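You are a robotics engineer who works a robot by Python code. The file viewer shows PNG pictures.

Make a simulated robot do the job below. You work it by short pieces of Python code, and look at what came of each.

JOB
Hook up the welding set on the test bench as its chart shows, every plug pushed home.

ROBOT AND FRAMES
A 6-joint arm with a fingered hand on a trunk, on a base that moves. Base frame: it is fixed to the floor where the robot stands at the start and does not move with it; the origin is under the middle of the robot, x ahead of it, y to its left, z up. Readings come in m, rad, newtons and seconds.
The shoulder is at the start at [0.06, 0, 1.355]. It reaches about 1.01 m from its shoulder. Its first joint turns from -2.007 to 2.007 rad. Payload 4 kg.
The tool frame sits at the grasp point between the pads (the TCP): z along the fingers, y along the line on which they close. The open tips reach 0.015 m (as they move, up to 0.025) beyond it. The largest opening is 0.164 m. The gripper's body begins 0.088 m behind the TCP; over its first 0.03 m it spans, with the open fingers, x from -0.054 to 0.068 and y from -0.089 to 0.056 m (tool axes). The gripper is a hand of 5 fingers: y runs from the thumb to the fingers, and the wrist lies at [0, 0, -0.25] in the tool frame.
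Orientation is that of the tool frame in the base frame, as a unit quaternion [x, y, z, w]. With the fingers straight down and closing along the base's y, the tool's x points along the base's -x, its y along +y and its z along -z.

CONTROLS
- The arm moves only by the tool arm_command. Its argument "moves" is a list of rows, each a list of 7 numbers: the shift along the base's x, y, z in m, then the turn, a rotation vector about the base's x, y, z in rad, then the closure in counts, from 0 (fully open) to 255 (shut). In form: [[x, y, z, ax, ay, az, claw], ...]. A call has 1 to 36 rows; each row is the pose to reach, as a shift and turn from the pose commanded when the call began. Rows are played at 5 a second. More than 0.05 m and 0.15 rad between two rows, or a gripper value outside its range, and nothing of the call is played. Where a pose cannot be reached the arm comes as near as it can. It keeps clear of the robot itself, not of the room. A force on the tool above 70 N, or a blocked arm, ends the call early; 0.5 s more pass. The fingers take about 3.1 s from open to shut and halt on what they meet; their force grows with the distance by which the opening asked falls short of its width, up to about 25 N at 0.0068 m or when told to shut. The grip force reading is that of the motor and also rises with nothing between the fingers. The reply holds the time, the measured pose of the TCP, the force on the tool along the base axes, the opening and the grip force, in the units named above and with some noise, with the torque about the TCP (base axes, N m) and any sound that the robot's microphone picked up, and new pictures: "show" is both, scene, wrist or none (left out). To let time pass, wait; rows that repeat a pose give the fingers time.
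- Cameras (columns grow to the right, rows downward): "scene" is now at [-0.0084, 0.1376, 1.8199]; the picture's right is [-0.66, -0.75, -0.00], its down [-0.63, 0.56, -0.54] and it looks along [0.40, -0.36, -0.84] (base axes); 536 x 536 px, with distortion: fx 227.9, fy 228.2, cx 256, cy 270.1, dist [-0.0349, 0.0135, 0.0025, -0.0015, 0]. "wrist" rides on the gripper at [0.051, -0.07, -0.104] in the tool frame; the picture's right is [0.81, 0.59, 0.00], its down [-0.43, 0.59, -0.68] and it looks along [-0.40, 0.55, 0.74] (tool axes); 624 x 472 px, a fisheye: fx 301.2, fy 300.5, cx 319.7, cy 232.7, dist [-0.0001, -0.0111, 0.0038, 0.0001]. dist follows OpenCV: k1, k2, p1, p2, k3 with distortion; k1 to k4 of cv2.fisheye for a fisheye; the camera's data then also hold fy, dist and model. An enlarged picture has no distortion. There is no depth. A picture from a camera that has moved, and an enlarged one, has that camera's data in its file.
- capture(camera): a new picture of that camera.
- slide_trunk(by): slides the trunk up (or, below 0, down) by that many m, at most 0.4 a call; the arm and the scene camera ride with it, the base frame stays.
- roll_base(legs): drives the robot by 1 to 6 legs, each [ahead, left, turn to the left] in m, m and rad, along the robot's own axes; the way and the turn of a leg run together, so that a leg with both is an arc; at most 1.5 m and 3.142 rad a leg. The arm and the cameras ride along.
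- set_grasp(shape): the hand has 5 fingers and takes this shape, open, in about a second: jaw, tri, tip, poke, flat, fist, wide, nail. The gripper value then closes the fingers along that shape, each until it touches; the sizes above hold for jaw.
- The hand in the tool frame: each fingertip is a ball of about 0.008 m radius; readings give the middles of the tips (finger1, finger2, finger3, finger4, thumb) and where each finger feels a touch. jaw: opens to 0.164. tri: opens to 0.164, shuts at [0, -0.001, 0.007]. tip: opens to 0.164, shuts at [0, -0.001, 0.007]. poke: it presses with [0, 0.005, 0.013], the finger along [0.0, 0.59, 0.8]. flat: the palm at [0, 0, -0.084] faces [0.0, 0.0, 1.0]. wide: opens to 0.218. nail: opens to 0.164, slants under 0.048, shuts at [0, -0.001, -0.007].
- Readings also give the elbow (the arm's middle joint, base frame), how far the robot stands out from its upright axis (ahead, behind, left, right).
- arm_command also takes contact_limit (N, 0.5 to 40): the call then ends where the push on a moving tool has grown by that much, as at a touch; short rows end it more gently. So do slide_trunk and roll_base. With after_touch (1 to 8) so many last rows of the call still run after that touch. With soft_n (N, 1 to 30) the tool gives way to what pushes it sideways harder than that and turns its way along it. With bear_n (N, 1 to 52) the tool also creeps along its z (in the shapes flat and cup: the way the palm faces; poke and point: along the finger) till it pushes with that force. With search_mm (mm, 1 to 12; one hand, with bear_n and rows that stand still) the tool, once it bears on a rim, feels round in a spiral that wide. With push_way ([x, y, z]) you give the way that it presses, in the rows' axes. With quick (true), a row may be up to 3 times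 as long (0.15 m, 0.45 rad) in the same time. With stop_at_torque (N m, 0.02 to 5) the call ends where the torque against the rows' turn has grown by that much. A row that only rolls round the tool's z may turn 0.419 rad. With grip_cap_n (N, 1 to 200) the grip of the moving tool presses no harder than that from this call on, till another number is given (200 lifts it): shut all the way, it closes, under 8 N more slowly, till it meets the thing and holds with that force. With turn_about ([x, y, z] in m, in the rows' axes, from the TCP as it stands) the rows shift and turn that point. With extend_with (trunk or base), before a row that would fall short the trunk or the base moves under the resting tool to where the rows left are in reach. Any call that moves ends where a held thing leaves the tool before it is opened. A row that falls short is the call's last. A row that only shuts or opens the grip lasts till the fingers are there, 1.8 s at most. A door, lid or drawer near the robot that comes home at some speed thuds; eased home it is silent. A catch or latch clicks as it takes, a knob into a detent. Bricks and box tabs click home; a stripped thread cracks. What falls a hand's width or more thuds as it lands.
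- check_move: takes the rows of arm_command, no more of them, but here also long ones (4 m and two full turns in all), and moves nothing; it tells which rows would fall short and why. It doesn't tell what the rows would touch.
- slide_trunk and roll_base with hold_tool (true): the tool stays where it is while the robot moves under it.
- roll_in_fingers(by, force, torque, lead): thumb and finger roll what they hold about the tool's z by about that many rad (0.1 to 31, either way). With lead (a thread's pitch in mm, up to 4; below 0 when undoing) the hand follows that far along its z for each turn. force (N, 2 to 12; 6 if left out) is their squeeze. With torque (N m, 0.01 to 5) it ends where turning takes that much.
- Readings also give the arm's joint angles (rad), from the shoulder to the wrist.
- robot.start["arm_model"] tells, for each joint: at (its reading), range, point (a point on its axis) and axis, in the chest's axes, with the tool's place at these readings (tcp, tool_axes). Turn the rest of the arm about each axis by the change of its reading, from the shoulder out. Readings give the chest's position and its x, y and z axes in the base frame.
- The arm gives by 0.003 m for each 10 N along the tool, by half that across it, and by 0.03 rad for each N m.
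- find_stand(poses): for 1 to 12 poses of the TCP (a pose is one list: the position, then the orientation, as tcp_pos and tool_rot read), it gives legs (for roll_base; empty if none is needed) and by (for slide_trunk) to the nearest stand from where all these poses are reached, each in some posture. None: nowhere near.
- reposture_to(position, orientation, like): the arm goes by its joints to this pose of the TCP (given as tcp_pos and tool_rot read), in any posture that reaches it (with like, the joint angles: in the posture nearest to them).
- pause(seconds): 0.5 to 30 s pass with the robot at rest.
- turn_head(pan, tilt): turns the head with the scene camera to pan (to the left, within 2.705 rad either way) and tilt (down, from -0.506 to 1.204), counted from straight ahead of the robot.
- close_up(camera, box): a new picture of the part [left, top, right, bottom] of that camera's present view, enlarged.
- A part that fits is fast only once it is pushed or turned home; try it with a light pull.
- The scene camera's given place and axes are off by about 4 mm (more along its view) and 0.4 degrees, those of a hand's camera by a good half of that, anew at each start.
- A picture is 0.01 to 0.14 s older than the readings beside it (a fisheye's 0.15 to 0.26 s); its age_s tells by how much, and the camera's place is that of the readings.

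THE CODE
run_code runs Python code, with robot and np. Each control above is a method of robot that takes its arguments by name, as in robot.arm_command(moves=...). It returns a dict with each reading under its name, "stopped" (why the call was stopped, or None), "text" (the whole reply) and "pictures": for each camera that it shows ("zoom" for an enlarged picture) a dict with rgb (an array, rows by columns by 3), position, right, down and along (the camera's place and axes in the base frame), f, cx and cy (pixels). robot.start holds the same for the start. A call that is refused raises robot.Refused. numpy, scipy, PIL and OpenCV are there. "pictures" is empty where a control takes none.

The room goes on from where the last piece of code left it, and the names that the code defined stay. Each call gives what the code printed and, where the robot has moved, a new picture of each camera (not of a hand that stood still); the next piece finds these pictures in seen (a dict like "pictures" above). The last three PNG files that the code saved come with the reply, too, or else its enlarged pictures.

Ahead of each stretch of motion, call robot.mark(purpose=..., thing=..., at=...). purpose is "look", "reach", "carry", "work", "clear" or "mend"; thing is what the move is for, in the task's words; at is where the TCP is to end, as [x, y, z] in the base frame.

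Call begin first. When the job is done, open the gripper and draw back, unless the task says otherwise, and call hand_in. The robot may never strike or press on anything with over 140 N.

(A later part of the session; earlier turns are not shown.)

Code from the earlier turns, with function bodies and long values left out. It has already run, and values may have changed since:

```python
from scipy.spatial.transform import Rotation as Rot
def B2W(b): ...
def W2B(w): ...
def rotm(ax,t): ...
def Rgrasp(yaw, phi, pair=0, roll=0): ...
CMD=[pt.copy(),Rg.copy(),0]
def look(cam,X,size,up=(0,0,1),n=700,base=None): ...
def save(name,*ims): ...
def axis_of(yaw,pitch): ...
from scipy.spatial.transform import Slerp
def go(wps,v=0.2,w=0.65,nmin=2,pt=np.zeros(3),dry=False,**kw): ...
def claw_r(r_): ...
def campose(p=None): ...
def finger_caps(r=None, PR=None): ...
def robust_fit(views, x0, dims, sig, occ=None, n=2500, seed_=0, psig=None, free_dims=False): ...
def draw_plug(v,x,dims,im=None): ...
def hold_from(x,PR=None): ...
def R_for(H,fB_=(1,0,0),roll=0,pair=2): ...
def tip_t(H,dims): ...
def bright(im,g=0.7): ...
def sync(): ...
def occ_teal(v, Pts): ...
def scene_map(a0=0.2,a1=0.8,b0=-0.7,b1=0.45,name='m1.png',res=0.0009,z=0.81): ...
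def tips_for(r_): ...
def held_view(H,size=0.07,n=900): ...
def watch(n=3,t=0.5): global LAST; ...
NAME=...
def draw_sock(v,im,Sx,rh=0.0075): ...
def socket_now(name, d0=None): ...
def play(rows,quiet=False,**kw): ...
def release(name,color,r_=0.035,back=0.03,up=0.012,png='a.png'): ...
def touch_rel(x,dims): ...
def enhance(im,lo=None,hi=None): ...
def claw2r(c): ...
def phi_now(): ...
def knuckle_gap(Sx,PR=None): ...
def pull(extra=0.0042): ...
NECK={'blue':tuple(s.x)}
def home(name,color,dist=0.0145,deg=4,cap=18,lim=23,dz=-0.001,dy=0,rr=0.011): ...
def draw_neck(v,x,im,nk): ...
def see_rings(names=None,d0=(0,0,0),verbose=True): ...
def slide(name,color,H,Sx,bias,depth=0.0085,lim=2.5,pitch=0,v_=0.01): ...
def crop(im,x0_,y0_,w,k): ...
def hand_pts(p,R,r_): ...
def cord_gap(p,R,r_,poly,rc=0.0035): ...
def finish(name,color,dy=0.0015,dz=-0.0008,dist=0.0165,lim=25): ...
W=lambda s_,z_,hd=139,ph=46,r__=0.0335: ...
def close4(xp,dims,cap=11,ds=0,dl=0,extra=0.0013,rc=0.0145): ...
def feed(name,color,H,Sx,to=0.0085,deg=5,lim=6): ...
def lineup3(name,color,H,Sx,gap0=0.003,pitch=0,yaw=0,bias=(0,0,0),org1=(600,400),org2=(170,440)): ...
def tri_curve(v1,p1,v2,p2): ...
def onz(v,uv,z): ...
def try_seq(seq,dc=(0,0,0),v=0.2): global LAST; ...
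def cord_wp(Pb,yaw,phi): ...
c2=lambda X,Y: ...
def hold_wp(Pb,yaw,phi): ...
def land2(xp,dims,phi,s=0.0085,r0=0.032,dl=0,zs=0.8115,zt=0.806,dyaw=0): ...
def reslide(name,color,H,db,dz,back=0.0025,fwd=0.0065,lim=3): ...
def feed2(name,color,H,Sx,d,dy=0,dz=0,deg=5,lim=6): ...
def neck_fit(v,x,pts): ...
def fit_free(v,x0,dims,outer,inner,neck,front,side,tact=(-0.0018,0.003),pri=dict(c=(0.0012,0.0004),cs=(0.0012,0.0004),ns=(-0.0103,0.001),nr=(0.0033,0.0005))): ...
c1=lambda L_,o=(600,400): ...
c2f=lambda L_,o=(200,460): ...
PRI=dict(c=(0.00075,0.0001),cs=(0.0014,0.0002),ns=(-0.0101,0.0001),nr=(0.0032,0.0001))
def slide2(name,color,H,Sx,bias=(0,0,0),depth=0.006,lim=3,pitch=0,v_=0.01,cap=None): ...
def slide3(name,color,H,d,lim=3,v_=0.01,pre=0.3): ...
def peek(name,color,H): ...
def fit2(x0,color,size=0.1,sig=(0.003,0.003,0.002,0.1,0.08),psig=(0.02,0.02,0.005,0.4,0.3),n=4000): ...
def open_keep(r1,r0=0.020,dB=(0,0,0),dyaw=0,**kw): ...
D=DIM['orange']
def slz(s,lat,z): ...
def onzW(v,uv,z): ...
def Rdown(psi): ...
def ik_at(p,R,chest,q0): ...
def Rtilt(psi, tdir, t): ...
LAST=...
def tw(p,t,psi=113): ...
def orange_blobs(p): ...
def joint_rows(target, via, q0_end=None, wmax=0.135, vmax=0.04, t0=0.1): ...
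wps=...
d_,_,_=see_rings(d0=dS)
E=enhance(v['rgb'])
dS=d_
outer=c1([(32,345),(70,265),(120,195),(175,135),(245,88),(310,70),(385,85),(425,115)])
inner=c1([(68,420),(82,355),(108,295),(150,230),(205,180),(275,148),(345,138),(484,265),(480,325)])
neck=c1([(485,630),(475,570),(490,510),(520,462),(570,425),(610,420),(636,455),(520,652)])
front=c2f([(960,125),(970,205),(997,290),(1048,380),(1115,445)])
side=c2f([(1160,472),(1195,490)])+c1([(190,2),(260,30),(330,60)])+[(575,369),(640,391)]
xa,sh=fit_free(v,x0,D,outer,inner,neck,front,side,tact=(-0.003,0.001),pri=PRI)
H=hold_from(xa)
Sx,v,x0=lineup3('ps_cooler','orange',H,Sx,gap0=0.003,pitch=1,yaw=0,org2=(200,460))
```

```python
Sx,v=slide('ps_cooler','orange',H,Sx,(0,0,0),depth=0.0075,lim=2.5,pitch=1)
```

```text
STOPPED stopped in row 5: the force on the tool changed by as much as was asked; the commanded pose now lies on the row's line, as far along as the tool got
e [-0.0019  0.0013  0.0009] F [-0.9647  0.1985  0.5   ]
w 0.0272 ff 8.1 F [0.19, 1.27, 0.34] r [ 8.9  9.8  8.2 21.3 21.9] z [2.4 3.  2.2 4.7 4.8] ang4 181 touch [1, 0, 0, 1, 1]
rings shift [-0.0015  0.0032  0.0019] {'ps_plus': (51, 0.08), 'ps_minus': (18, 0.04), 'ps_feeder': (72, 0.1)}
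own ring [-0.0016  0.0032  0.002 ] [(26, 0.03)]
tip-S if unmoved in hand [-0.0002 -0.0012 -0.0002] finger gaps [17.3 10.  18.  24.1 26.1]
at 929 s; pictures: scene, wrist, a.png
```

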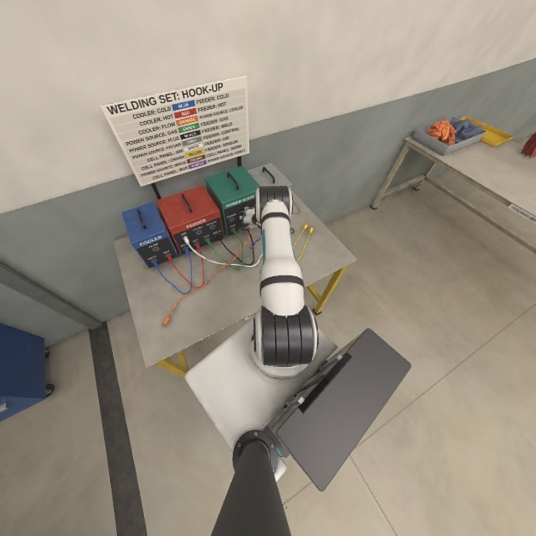

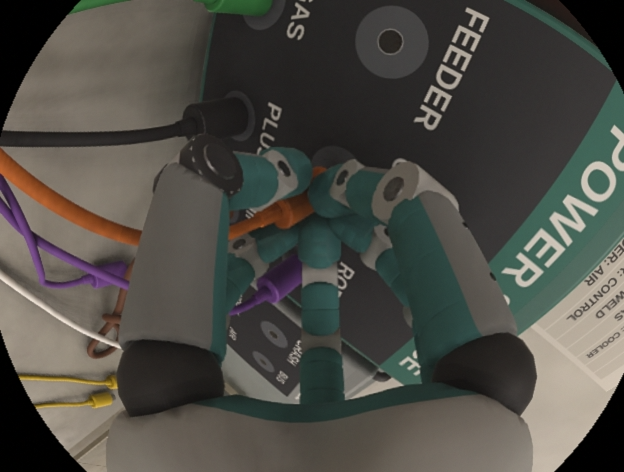

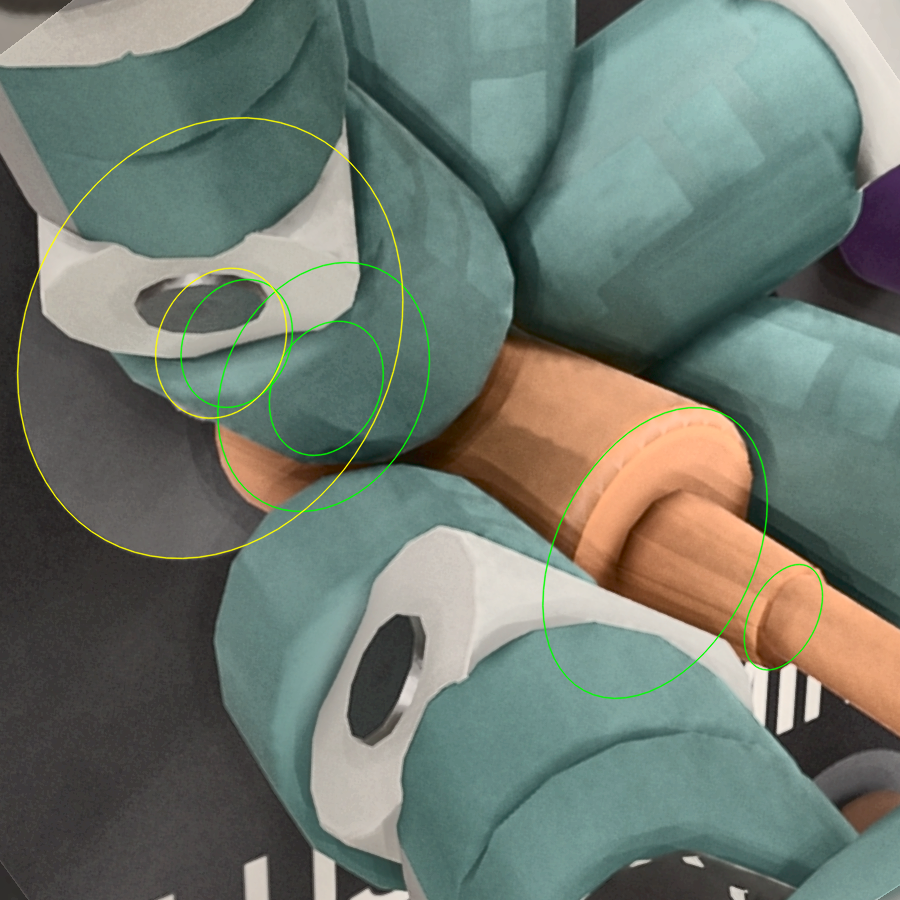

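```python
Sx,v,x0=slide3('ps_cooler','orange',H,[0.0075,0.001,0.0],lim=3.5)
```

```text
STOPPED stopped in row 5: the force on the tool changed by as much as was asked; the commanded pose now lies on the row's line, as far along as the tool got
F [ 1.3554 -0.1131  1.2   ]
w 0.0255 ff 7.6 F [0.64, -0.7, 1.48] r [ 8.  10.   8.7 21.3 22. ] z [2.5 2.8 3.3 4.7 6.9] ang4 181 touch [0, 0, 1, 1, 1]
rings shift [-0.0021  0.003   0.003 ] {'ps_plus': (51, 0.35), 'ps_minus': (19, 0.35), 'ps_feeder': (72, 0.06)}
own ring [-0.0022  0.0031  0.0028] [(21, 0.02)]
tip-S if unmoved in hand [0.0034 0.0001 0.0007] finger gaps [14.4  6.6 13.6 20.7 20.7] phi 54.2
at 931 s; pictures: scene, wrist, a.png, b.png
```

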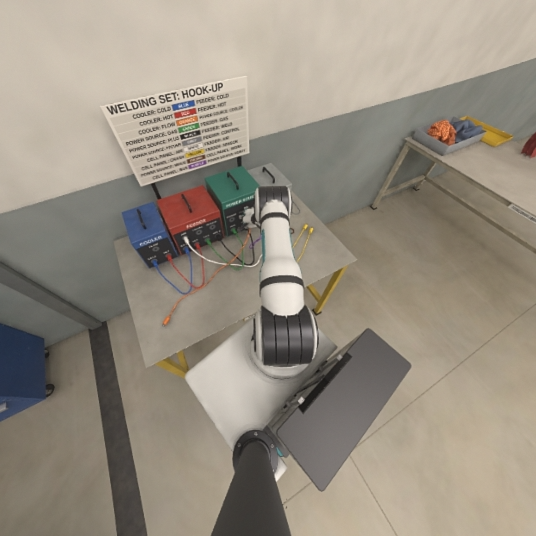

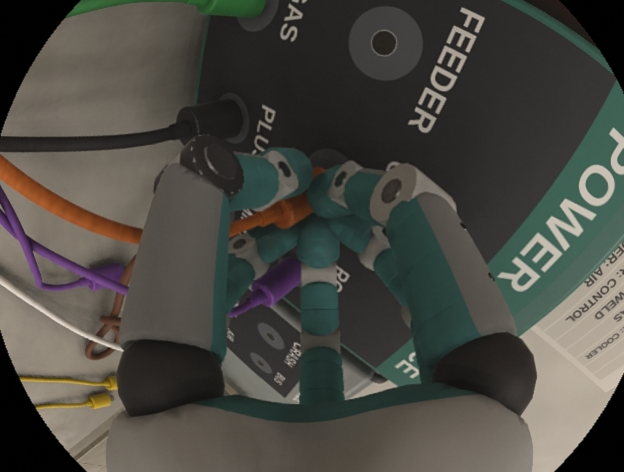

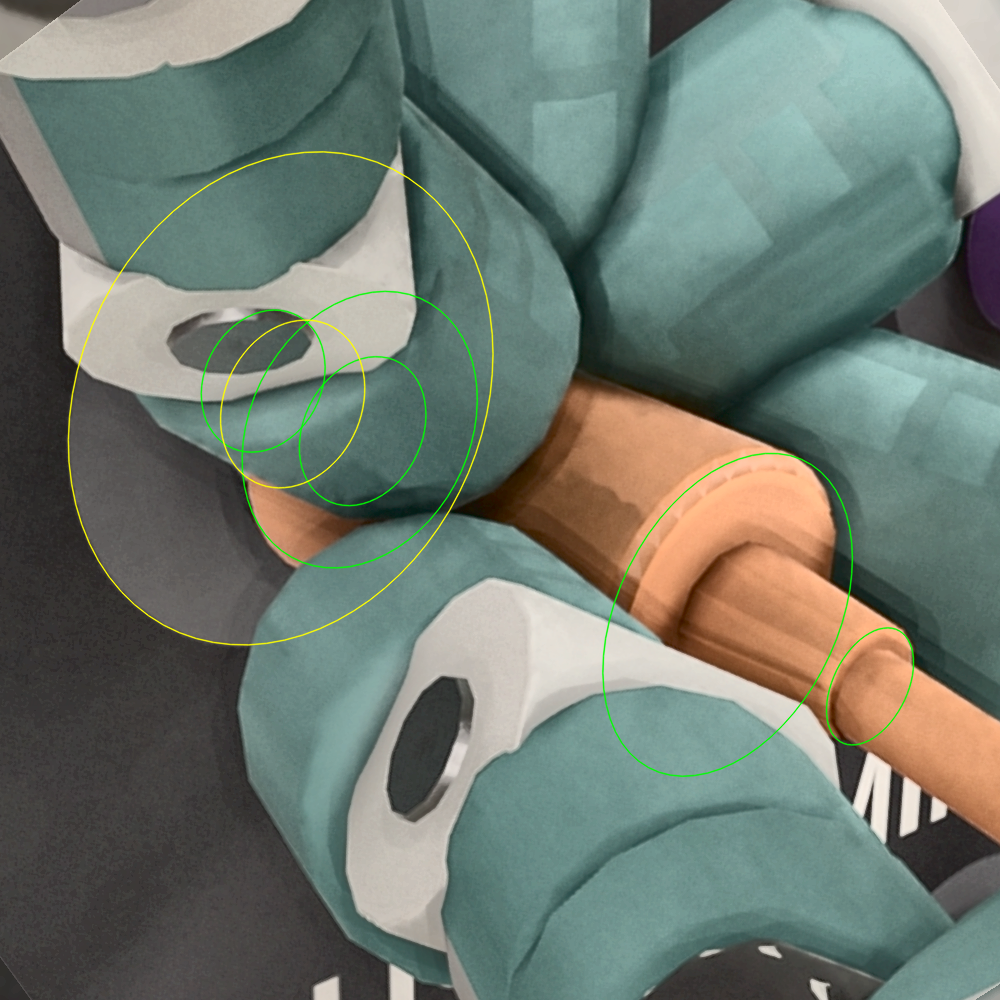

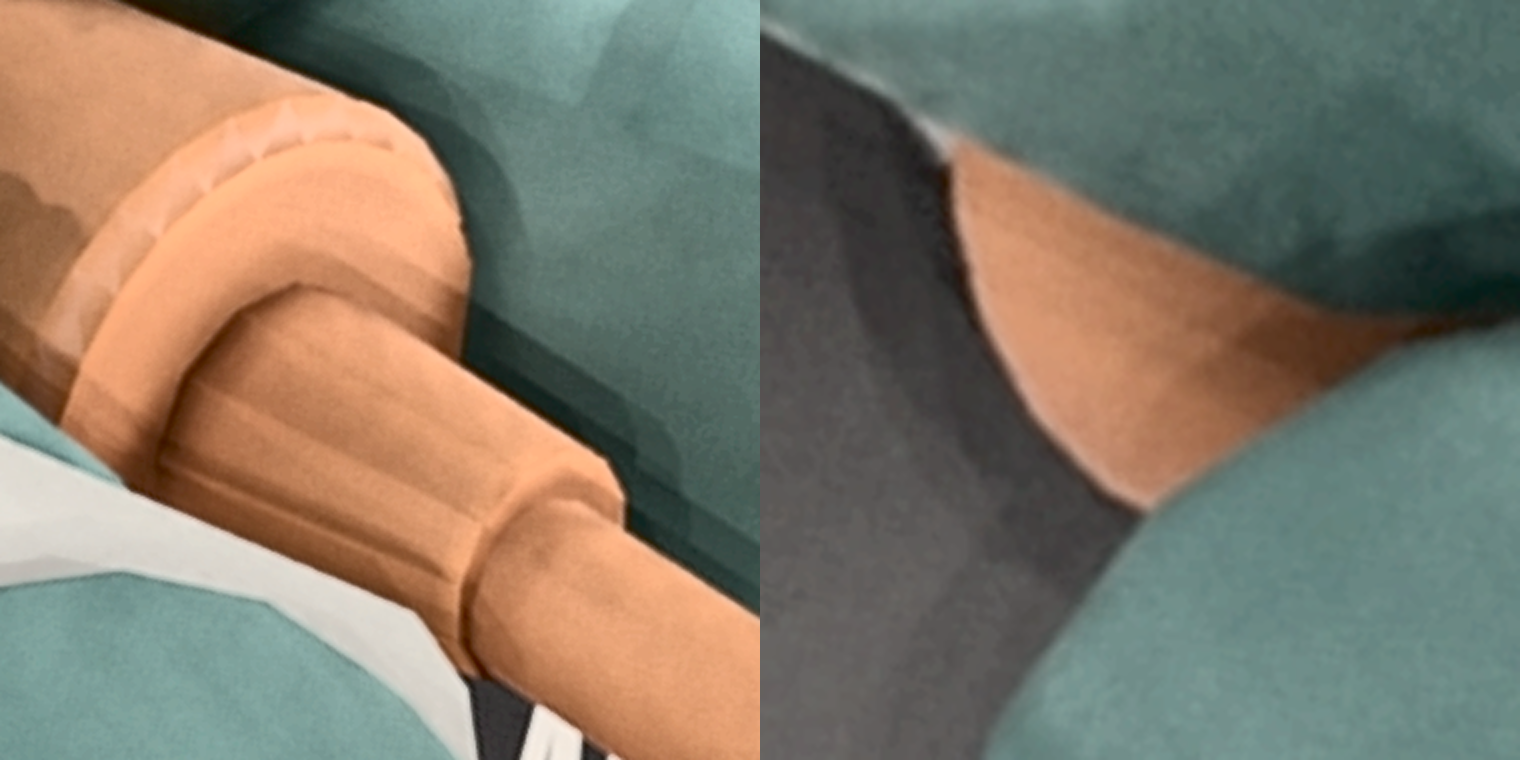

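```python
Sx,g_=feed2('ps_cooler','orange',H,Sx,0.0055,dy=0.0005,dz=0.0003,deg=4,lim=6);print(g_)
```

```text
STOPPED stopped in row 4: the force on the tool changed by as much as was asked; the commanded pose now lies on the row's line, as far along as the tool got
w 0.0245 ff 7.7 F [-1.52, 1.24, 0.92] r [ 7.1  8.6  8.7 21.3 22. ] z [3.2 3.3 3.3 4.7 6.9] ang4 181 touch [0, 0, 1, 1, 1]
rings shift [-0.0012  0.0035  0.0014] {'ps_plus': (49, 0.11), 'ps_feeder': (72, 0.12)}
own ring [-0.0011  0.0037  0.0018] [(20, 0.02)]
gaps [13.5  7.5 12.9 19.2 19.2] phi 57.373353304458774 rear-S [-0.0408  0.0001 -0.0007]
0.006777424563896767
at 933 s; pictures: scene, wrist, b.png
```

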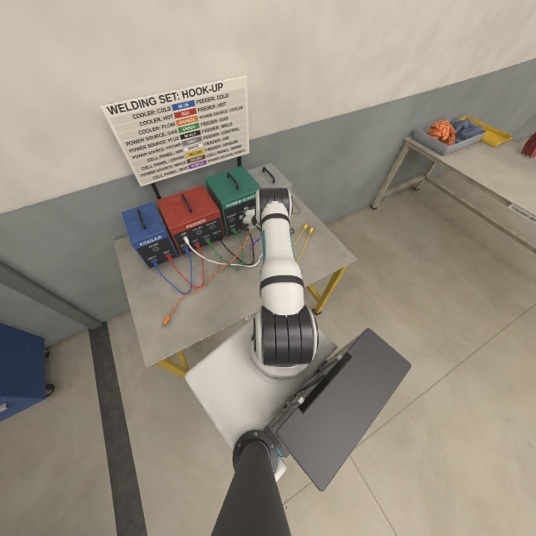

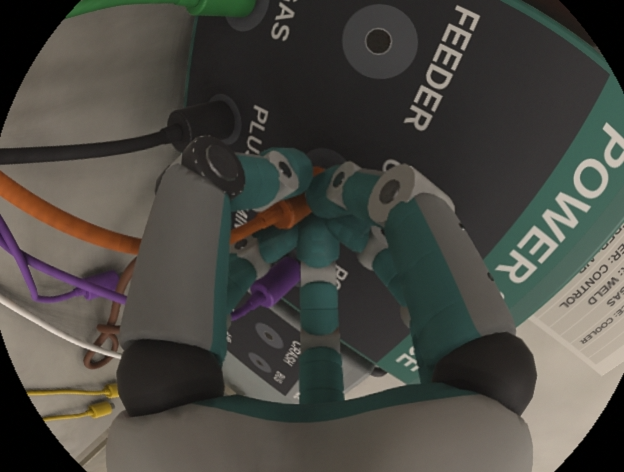

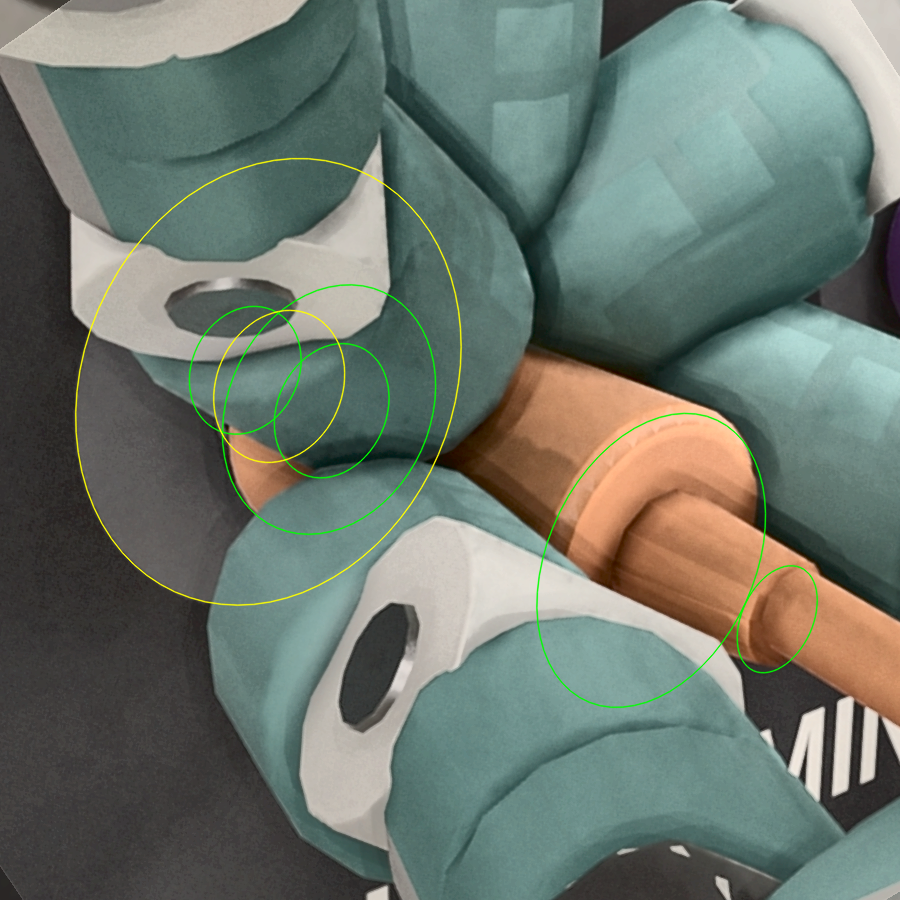

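```python
ok=home('ps_cooler','orange',dist=0.0145,deg=4,cap=18,lim=20,dz=0.0,dy=0.001)
Sx=socket_now('ps_cooler');print(knuckle_gap(Sx),phi_now())
xs=np.r_[Sx+[-D[1],0,0],0,0]
v=look('wrist',B2W(Sx+[-0.02,0,0]),0.065,n=900);save('a.png',draw_sock(v,draw_neck(v,xs,draw_plug(v,xs,D,enhance(v['rgb'])),NECK['orange']),Sx,0.0058));touch_rel(xs,D)
```

```text
F [-7.1529 -1.4615  5.8   ] no snap
w 0.0187 ff 0.0 F [-2.88, 1.99, 5.86] r [ 5.2  8.5  6.6 13.3 16.4] z [1.6 4.3 2.9 4.  4.1] ang4 171 touch []
rings shift [-0.0016  0.0025  0.0006] {'ps_plus': (38, 0.21), 'ps_feeder': (72, 0.06), 'ps_robot': (31, 0.16)}
own ring [-0.0015  0.0026  0.0007] [(20, 0.07)]
[ 3.1 -4.8 -1.5  2.3  4.9] 61.493031143250036
tips (s,l,u) [[19.4, 3.0, 13.1], [27.3, 3.8, 22.0], [24.0, -5.8, 19.2], [20.2, -11.9, 10.3], [17.6, 10.0, 4.2]]
touch (s,l,u) []
at 936 s; pictures: scene, wrist, a.png
```

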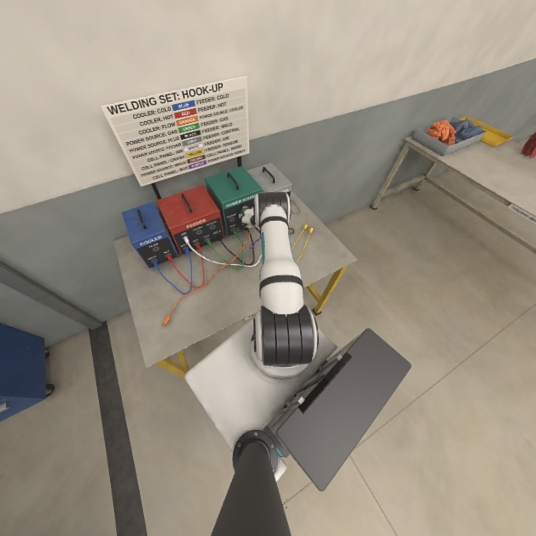

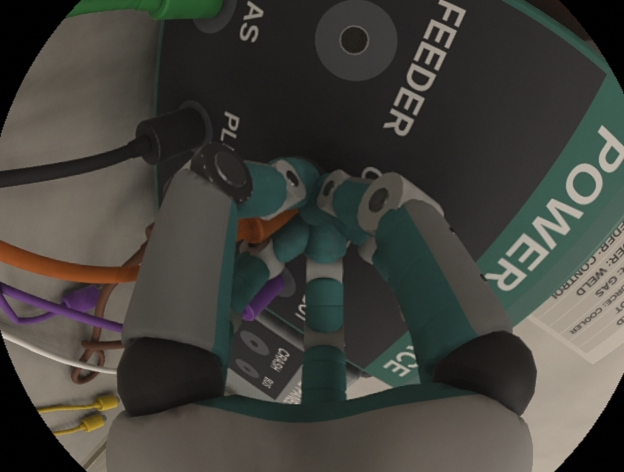

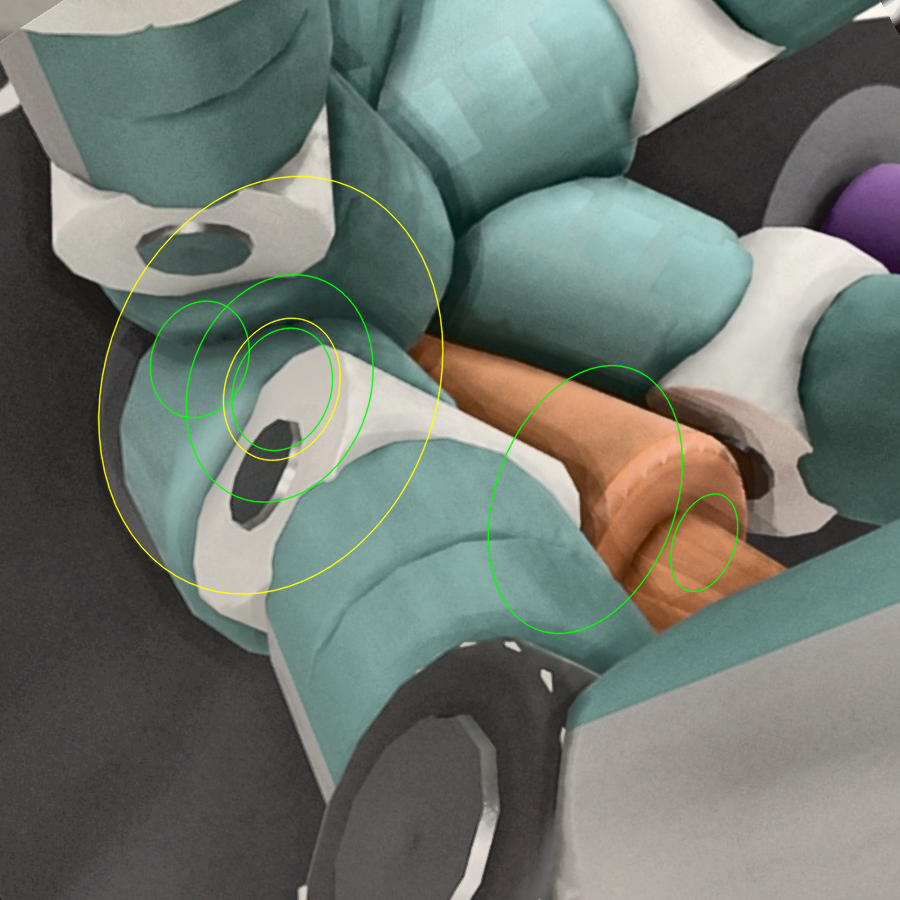

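```python
x0=np.r_[Sx+[-D[1]-0.0068,0,-0.004],0,0.1]
v=look('wrist',B2W(Sx+[-0.04,0,-0.003]),0.05,n=1000);v['tool']=campose();v['caps']=finger_caps();E=enhance(v['rgb'])
save('a.png',draw_neck(v,x0,draw_plug(v,x0,D,E),NECK['orange']));save('c.png',E)
vs=look('scene',B2W(Sx+[-0.06,0,-0.02]),0.25,n=800);save('b.png',bright(vs['rgb'],0.8))
```

```text
at 936 s; pictures: a.png, c.png, b.png
```

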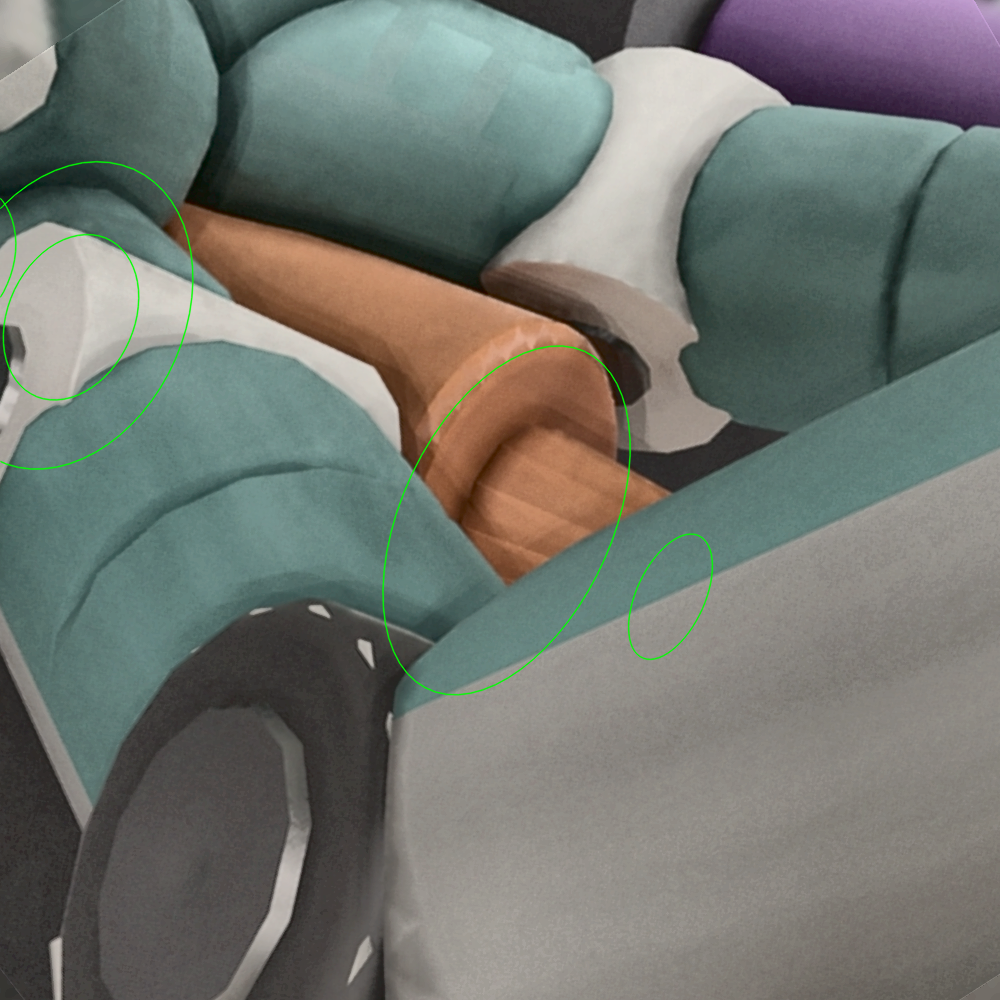

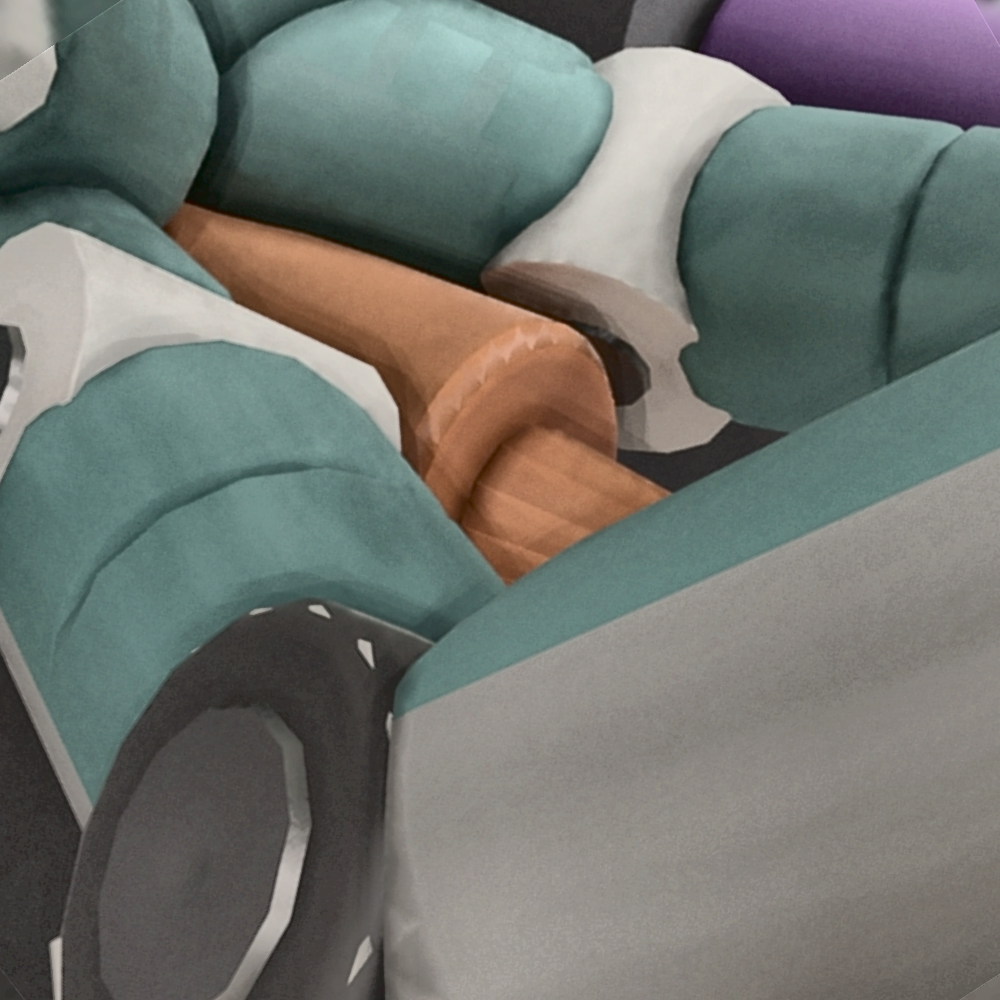

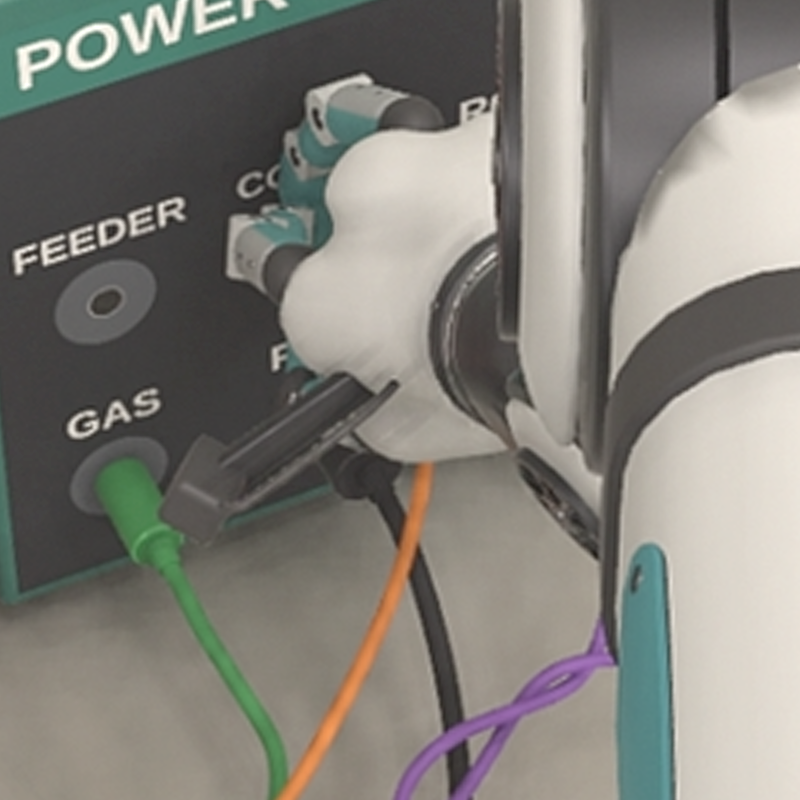

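```python
sync();ct=np.array([0,0,0.007]);c0=W2B(CMD[0]+CMD[1]@ct);g_=0.0065
Cg=Sx+[-g_-D[1]+0.013,-0.001,-0.0015];print(c0-Sx,Cg-Sx)
Rg=Rgrasp(0,np.radians(63),2,0);sl=Slerp([0,1],Rot.from_matrix([CMD[1],Rg]))
w=lambda Pb,k,r_:(B2W(Pb)-sl(k).as_matrix()@ct,sl(k).as_matrix(),claw_r(r_))
wps=[w(c0+[-0.004,0,0.003],0.1,0.015),w(c0+[-0.009,0,0.003],0.3,0.024),w(np.r_[Cg[0]-0.002,Cg[1],Sx[2]+0.011],0.7,0.031),w(Cg,1,D[0]+0.0175)]
for w_ in wps:
    r_=claw2r(w_[2]);Tt=tips_for(r_);print((1000*np.array([W2B(w_[0]+w_[1]@t)-Sx for t in Tt])).round(0).tolist(),round(1000*(Sx[0]-(hand_pts(w_[0],w_[1],r_)[0][:,0]+hand_pts(w_[0],w_[1],r_)[1]).max()),1))
```

```text
[-0.0079 -0.0003  0.0142] [-0.0275 -0.001  -0.0015]
Traceback (most recent call last):
  File "code448", line 7, in <module>
    r_=claw2r(w_[2]);Tt=tips_for(r_);print((1000*np.array([W2B(w_[0]+w_[1]@t)-Sx for t in Tt])).round(0).tolist(),round(1000*(Sx[0]-(hand_pts(w_[0],w_[1],r_)[0][:,0]+hand_pts(w_[0],w_[1],r_)[1]).max()),1))
                                                                     ~~~~~^~
numpy._core._exceptions._UFuncNoLoopError: ufunc 'matmul' did not contain a loop with signature matching types (dtype('float64'), dtype('<U10')) -> None
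at 936 s; pictures: none, as the robot has not moved
```

```python
def tipsT(r_):
    a=np.radians([-18,54,126,198,270]);return np.c_[r_*np.cos(a),r_*np.sin(a),np.full(5,0.007)]
for w_ in wps:
    r_=claw2r(w_[2]);X,rad,K=hand_pts(w_[0],w_[1],r_)
    print((1000*np.array([W2B(w_[0]+w_[1]@t)-Sx for t in tipsT(r_)])).round(0).tolist(),round(1000*(Sx[0]-(X[:,0]+rad).max()),1))
```

```text
[[-9.0, 14.0, 21.0], [-5.0, -0.0, 30.0], [-10.0, -15.0, 21.0], [-18.0, -9.0, 6.0], [-18.0, 9.0, 6.0]] -5.2
[[-13.0, 23.0, 24.0], [-6.0, -1.0, 38.0], [-14.0, -23.0, 24.0], [-26.0, -14.0, -0.0], [-26.0, 14.0, 0.0]] -4.4
[[-25.0, 29.0, 20.0], [-15.0, -1.0, 39.0], [-25.0, -31.0, 20.0], [-41.0, -19.0, -11.0], [-41.0, 17.0, -11.0]] 5.1
[[-24.0, 24.0, 6.0], [-15.0, -1.0, 22.0], [-24.0, -26.0, 6.0], [-37.0, -17.0, -21.0], [-37.0, 15.0, -21.0]] 5.4
at 936 s; pictures: none, as the robot has not moved
```

```python
wps=[w(c0+[-0.006,0,0.003],0.1,0.016),w(c0+[-0.014,0,0.003],0.3,0.025),w(np.r_[Cg[0]-0.001,Cg[1],Sx[2]+0.010],0.7,0.031),w(Cg,1,D[0]+0.017)]
robot.mark(purpose='mend',thing='orange plug in POWER SOURCE: COOLER (pinch slid off)',at=wps[-1][0].tolist())
go(wps,v=0.025,w=0.3,pt=ct,quiet=True,grip_cap_n=200);watch(1)
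x=np.r_[Sx+[-g_-D[1],0,-0.002],0,0.05]
v=look('wrist',B2W(Sx+[-0.025,0,0]),0.075,n=700);v['tool']=campose();v['caps']=finger_caps()
xr,_,ims=robust_fit([v],x,D,(0.002,0.001,0.001,0.04,0.04),occ=occ_teal,n=2000,psig=(0.005,0.003,0.003,0.1,0.1));save('a.png',bright(ims[0],0.7))
Sx=socket_now('ps_cooler');print('rear-S',xr[:3]-Sx,np.degrees(xr[3:]))
```

```text
w 0.0369 ff 0.2 F [-0.16, -0.12, -0.02] r [26.  26.2 25.8 25.8 27.2] z [6.5 6.5 7.4 6.9 6. ] ang4 197 touch []
n 35 med err mm 0.02
rings shift [-0.0008  0.0027  0.0014] {'ps_plus': (37, 0.14), 'ps_feeder': (72, 0.08), 'ps_cooler': (23, 0.11)}
own ring [-0.0015  0.003   0.0016] [(23, 0.05)]
rear-S [-0.0417  0.0016 -0.0036] [-0.8199  5.1022]
at 945 s; pictures: scene, wrist, a.png
```

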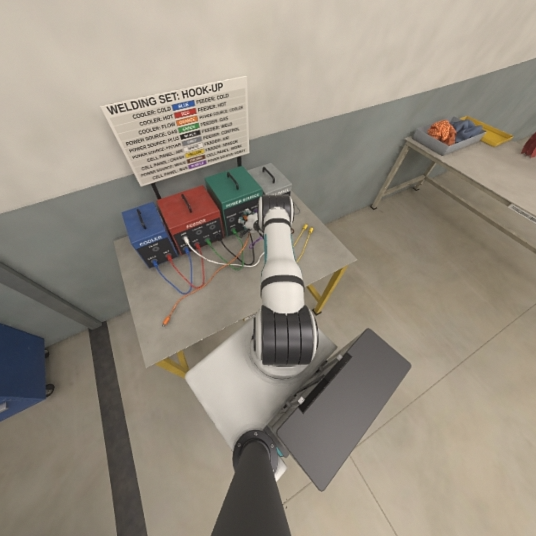

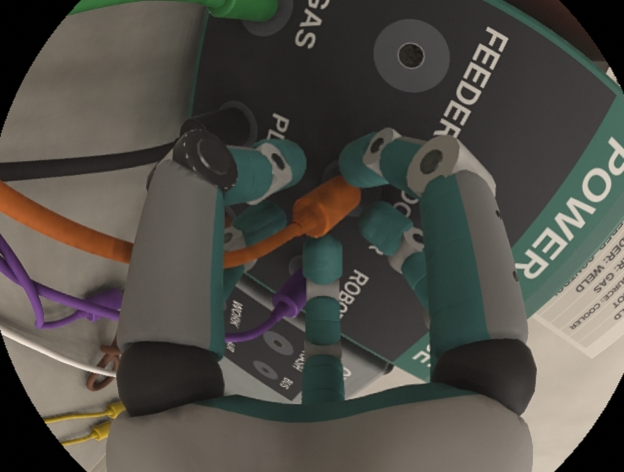

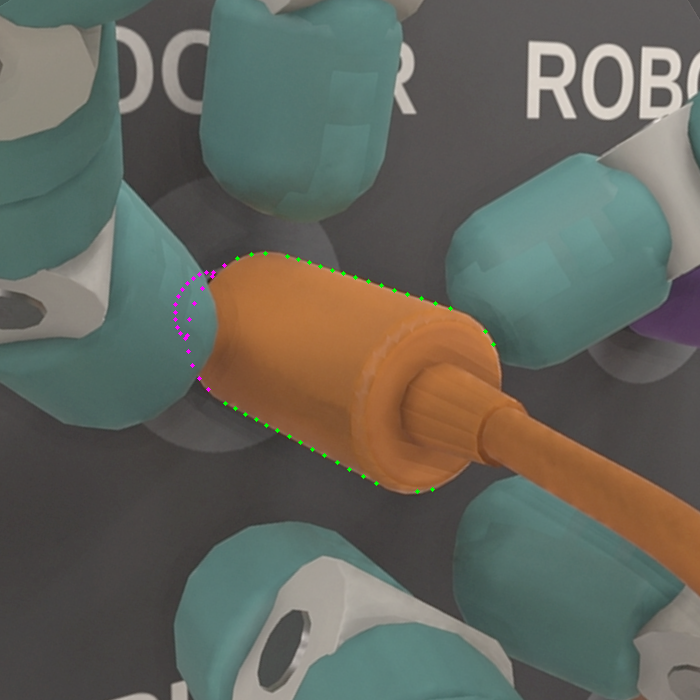

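```python
play([[0,0,0,0,0,0,255]]*2,quiet=True);watch(1)
x=np.r_[Sx+[-0.0075-D[1],0,-0.002],0,0.04];touch_rel(x,D)
v=look('wrist',B2W(Sx+[-0.025,0,0]),0.075,n=700);save('a.png',draw_sock(v,draw_plug(v,x,D,enhance(v['rgb'])),Sx,D[2]+0.0008));print(knuckle_gap(Sx))
```

```text
w 0.0169 ff 24.4 F [0.5, -0.51, 4.02] r [14.8 17.7 14.7 13.5 14.6] z [5.5 6.6 6.4 6.2 4.3] ang4 199 touch [1, 1, 1, 1, 1]
tips (s,l,u) [[15.6, 12.2, 3.3], [23.3, -2.5, 14.9], [17.1, -16.0, 4.1], [9.1, -10.0, -10.0], [7.1, 6.5, -9.7]]
touch (s,l,u) [[15.8, 7.2, 3.4], [25.3, -1.0, 10.3], [17.0, -10.9, 2.8], [10.0, -8.9, -5.4], [8.2, 3.0, -5.5]]
[14.5  7.3 13.1 20.5 22.6]
at 951 s; pictures: scene, wrist, a.png
```

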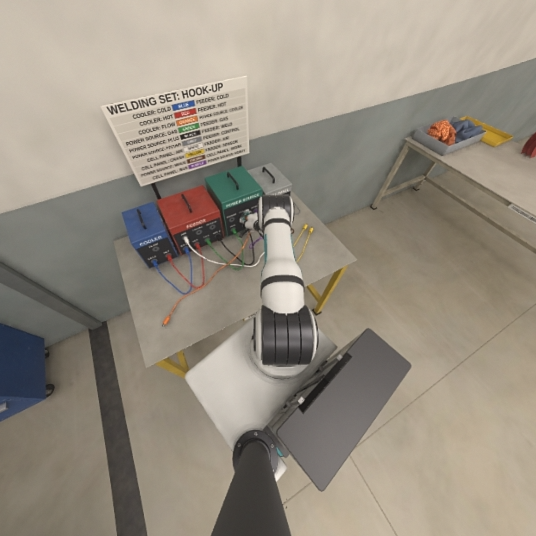

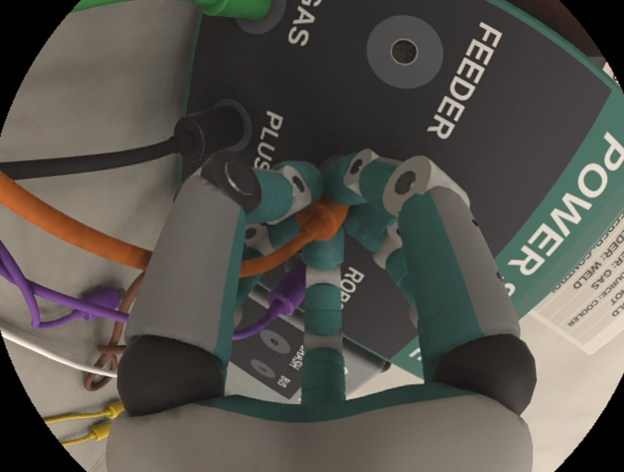

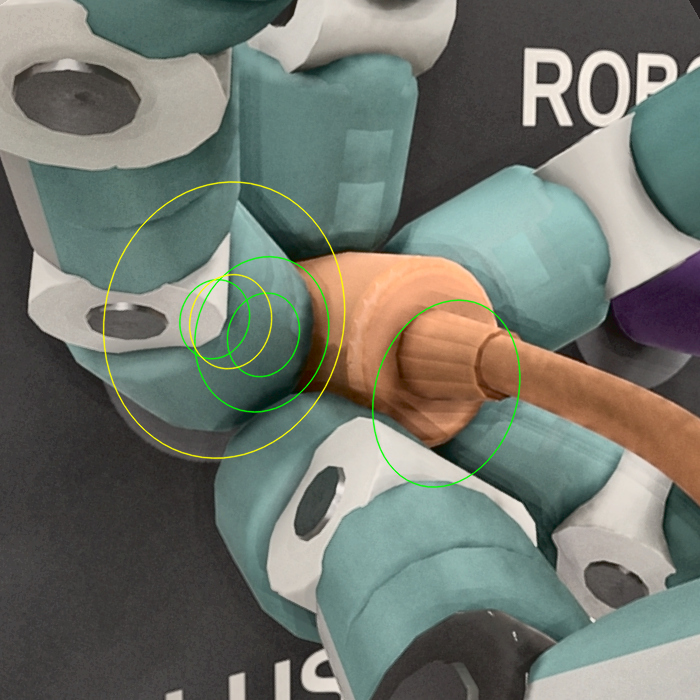

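```python
def push5(name,color,dist=0.0155,dy=0.002,dz=-0.001,deg=4,lim=25):
    sync();ct=np.array([0,0,0.007]);c0=CMD[0]+CMD[1]@ct;R=rotm(B2W([0,-1,0]),np.radians(deg))@CMD[1];p0=CMD[0].copy()
    robot.mark(purpose='work',thing='push %s plug home in %s'%(color,NAME[name]),at=(CMD[0]+B2W([0.007,0,0])).tolist())
    r=go([(c0+B2W([0.002,dy,dz])-R@ct,R,CMD[2]),(c0+B2W([dist,dy,dz])-R@ct,R,CMD[2])],v=0.02,w=0.15,pt=ct,contact_limit=lim,quiet=True)
    print('push F',W2B(r['wrist_force']),'advanced',W2B(campose()[0]-p0),'snap' if 'snap' in r['text'] else 'NO SNAP')
    if r['stopped']:sync()
    return 'snap' in r['text']
ok=push5('ps_cooler','orange');watch(1)
Sx=socket_now('ps_cooler');xs=np.r_[Sx+[-D[1],0,0],0,0];touch_rel(xs,D);print(knuckle_gap(Sx))
v=look('wrist',B2W(Sx+[-0.02,0,0]),0.065,n=800);save('a.png',draw_sock(v,draw_neck(v,xs,draw_plug(v,xs,D,enhance(v['rgb'])),NECK['orange']),Sx,0.0058))
```

```text
>> heard: snap
push F [-15.8871  -2.245    4.7   ] advanced [ 0.0061  0.0003 -0.0013] snap
w 0.0171 ff 25.0 F [-16.11, 0.81, 4.47] r [13.9 17.7 14.1 13.5 14.6] z [5.7 6.6 5.9 6.2 4.3] ang4 199 touch [1, 1, 1, 1, 1]
rings shift [-0.0023  0.0039  0.0014] {'ps_plus': (40, 0.26), 'ps_feeder': (72, 0.07), 'ps_robot': (12, 0.1)}
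own ring [-0.0023  0.0041  0.0015] [(8, 0.03)]
tips (s,l,u) [[14.8, 10.7, 0.7], [21.2, -3.2, 13.6], [15.1, -16.4, 0.8], [9.7, -10.6, -12.7], [7.7, 5.9, -12.6]]
touch (s,l,u) [[15.0, 6.2, -0.1], [23.9, -2.8, 7.8], [14.7, -11.9, -0.2], [9.5, -8.1, -9.4], [8.8, 3.4, -9.3]]
[ 7.7  1.3  7.4 12.8 14.8]
at 953 s; pictures: scene, wrist, a.png
```

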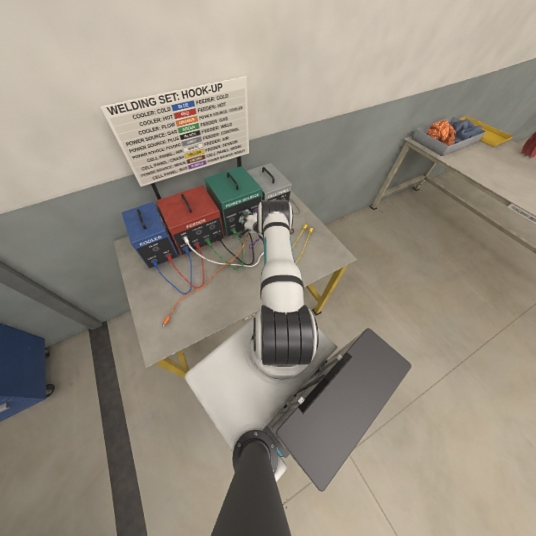

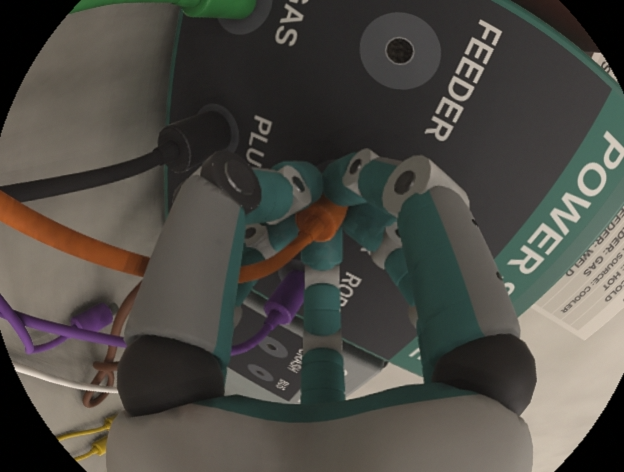

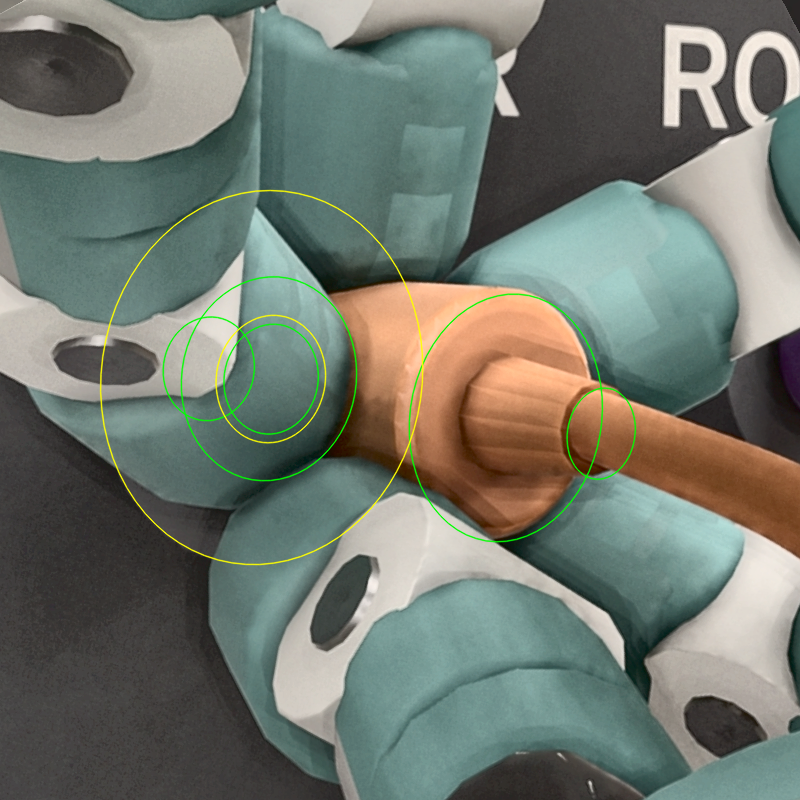

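```python
pull(0.0036)
if W2B(LAST['wrist_force'])[0]>1.5:_=release('ps_cooler','orange',r_=0.033)
L=scene_map(0.2,0.8,-0.6,0.55,'m1.png',res=0.0008)
```

```text
pull F [ 5.3391 -2.4154  2.4   ]
w 0.0495 ff 0.1 F [0.23, 0.25, -0.28] r [32.8 33.4 32.8 32.7 32.8] z [6.6 7.  5.8 6.1 7.4] ang4 198 touch []
rings shift [-0.0022  0.0045  0.0006] {'ps_plus': (34, 0.23), 'ps_minus': (10, 0.08), 'ps_feeder': (72, 0.08), 'ps_cooler': (37, 0.06), 'ps_robot': (34, 0.04)}
n 34 med err mm 0.02
ps_cooler orange front of body minus socket [-0.003   0.0017  0.0003] angles [-1.8892  2.0765]
at 957 s; pictures: scene, wrist, a.png, m1.png
```

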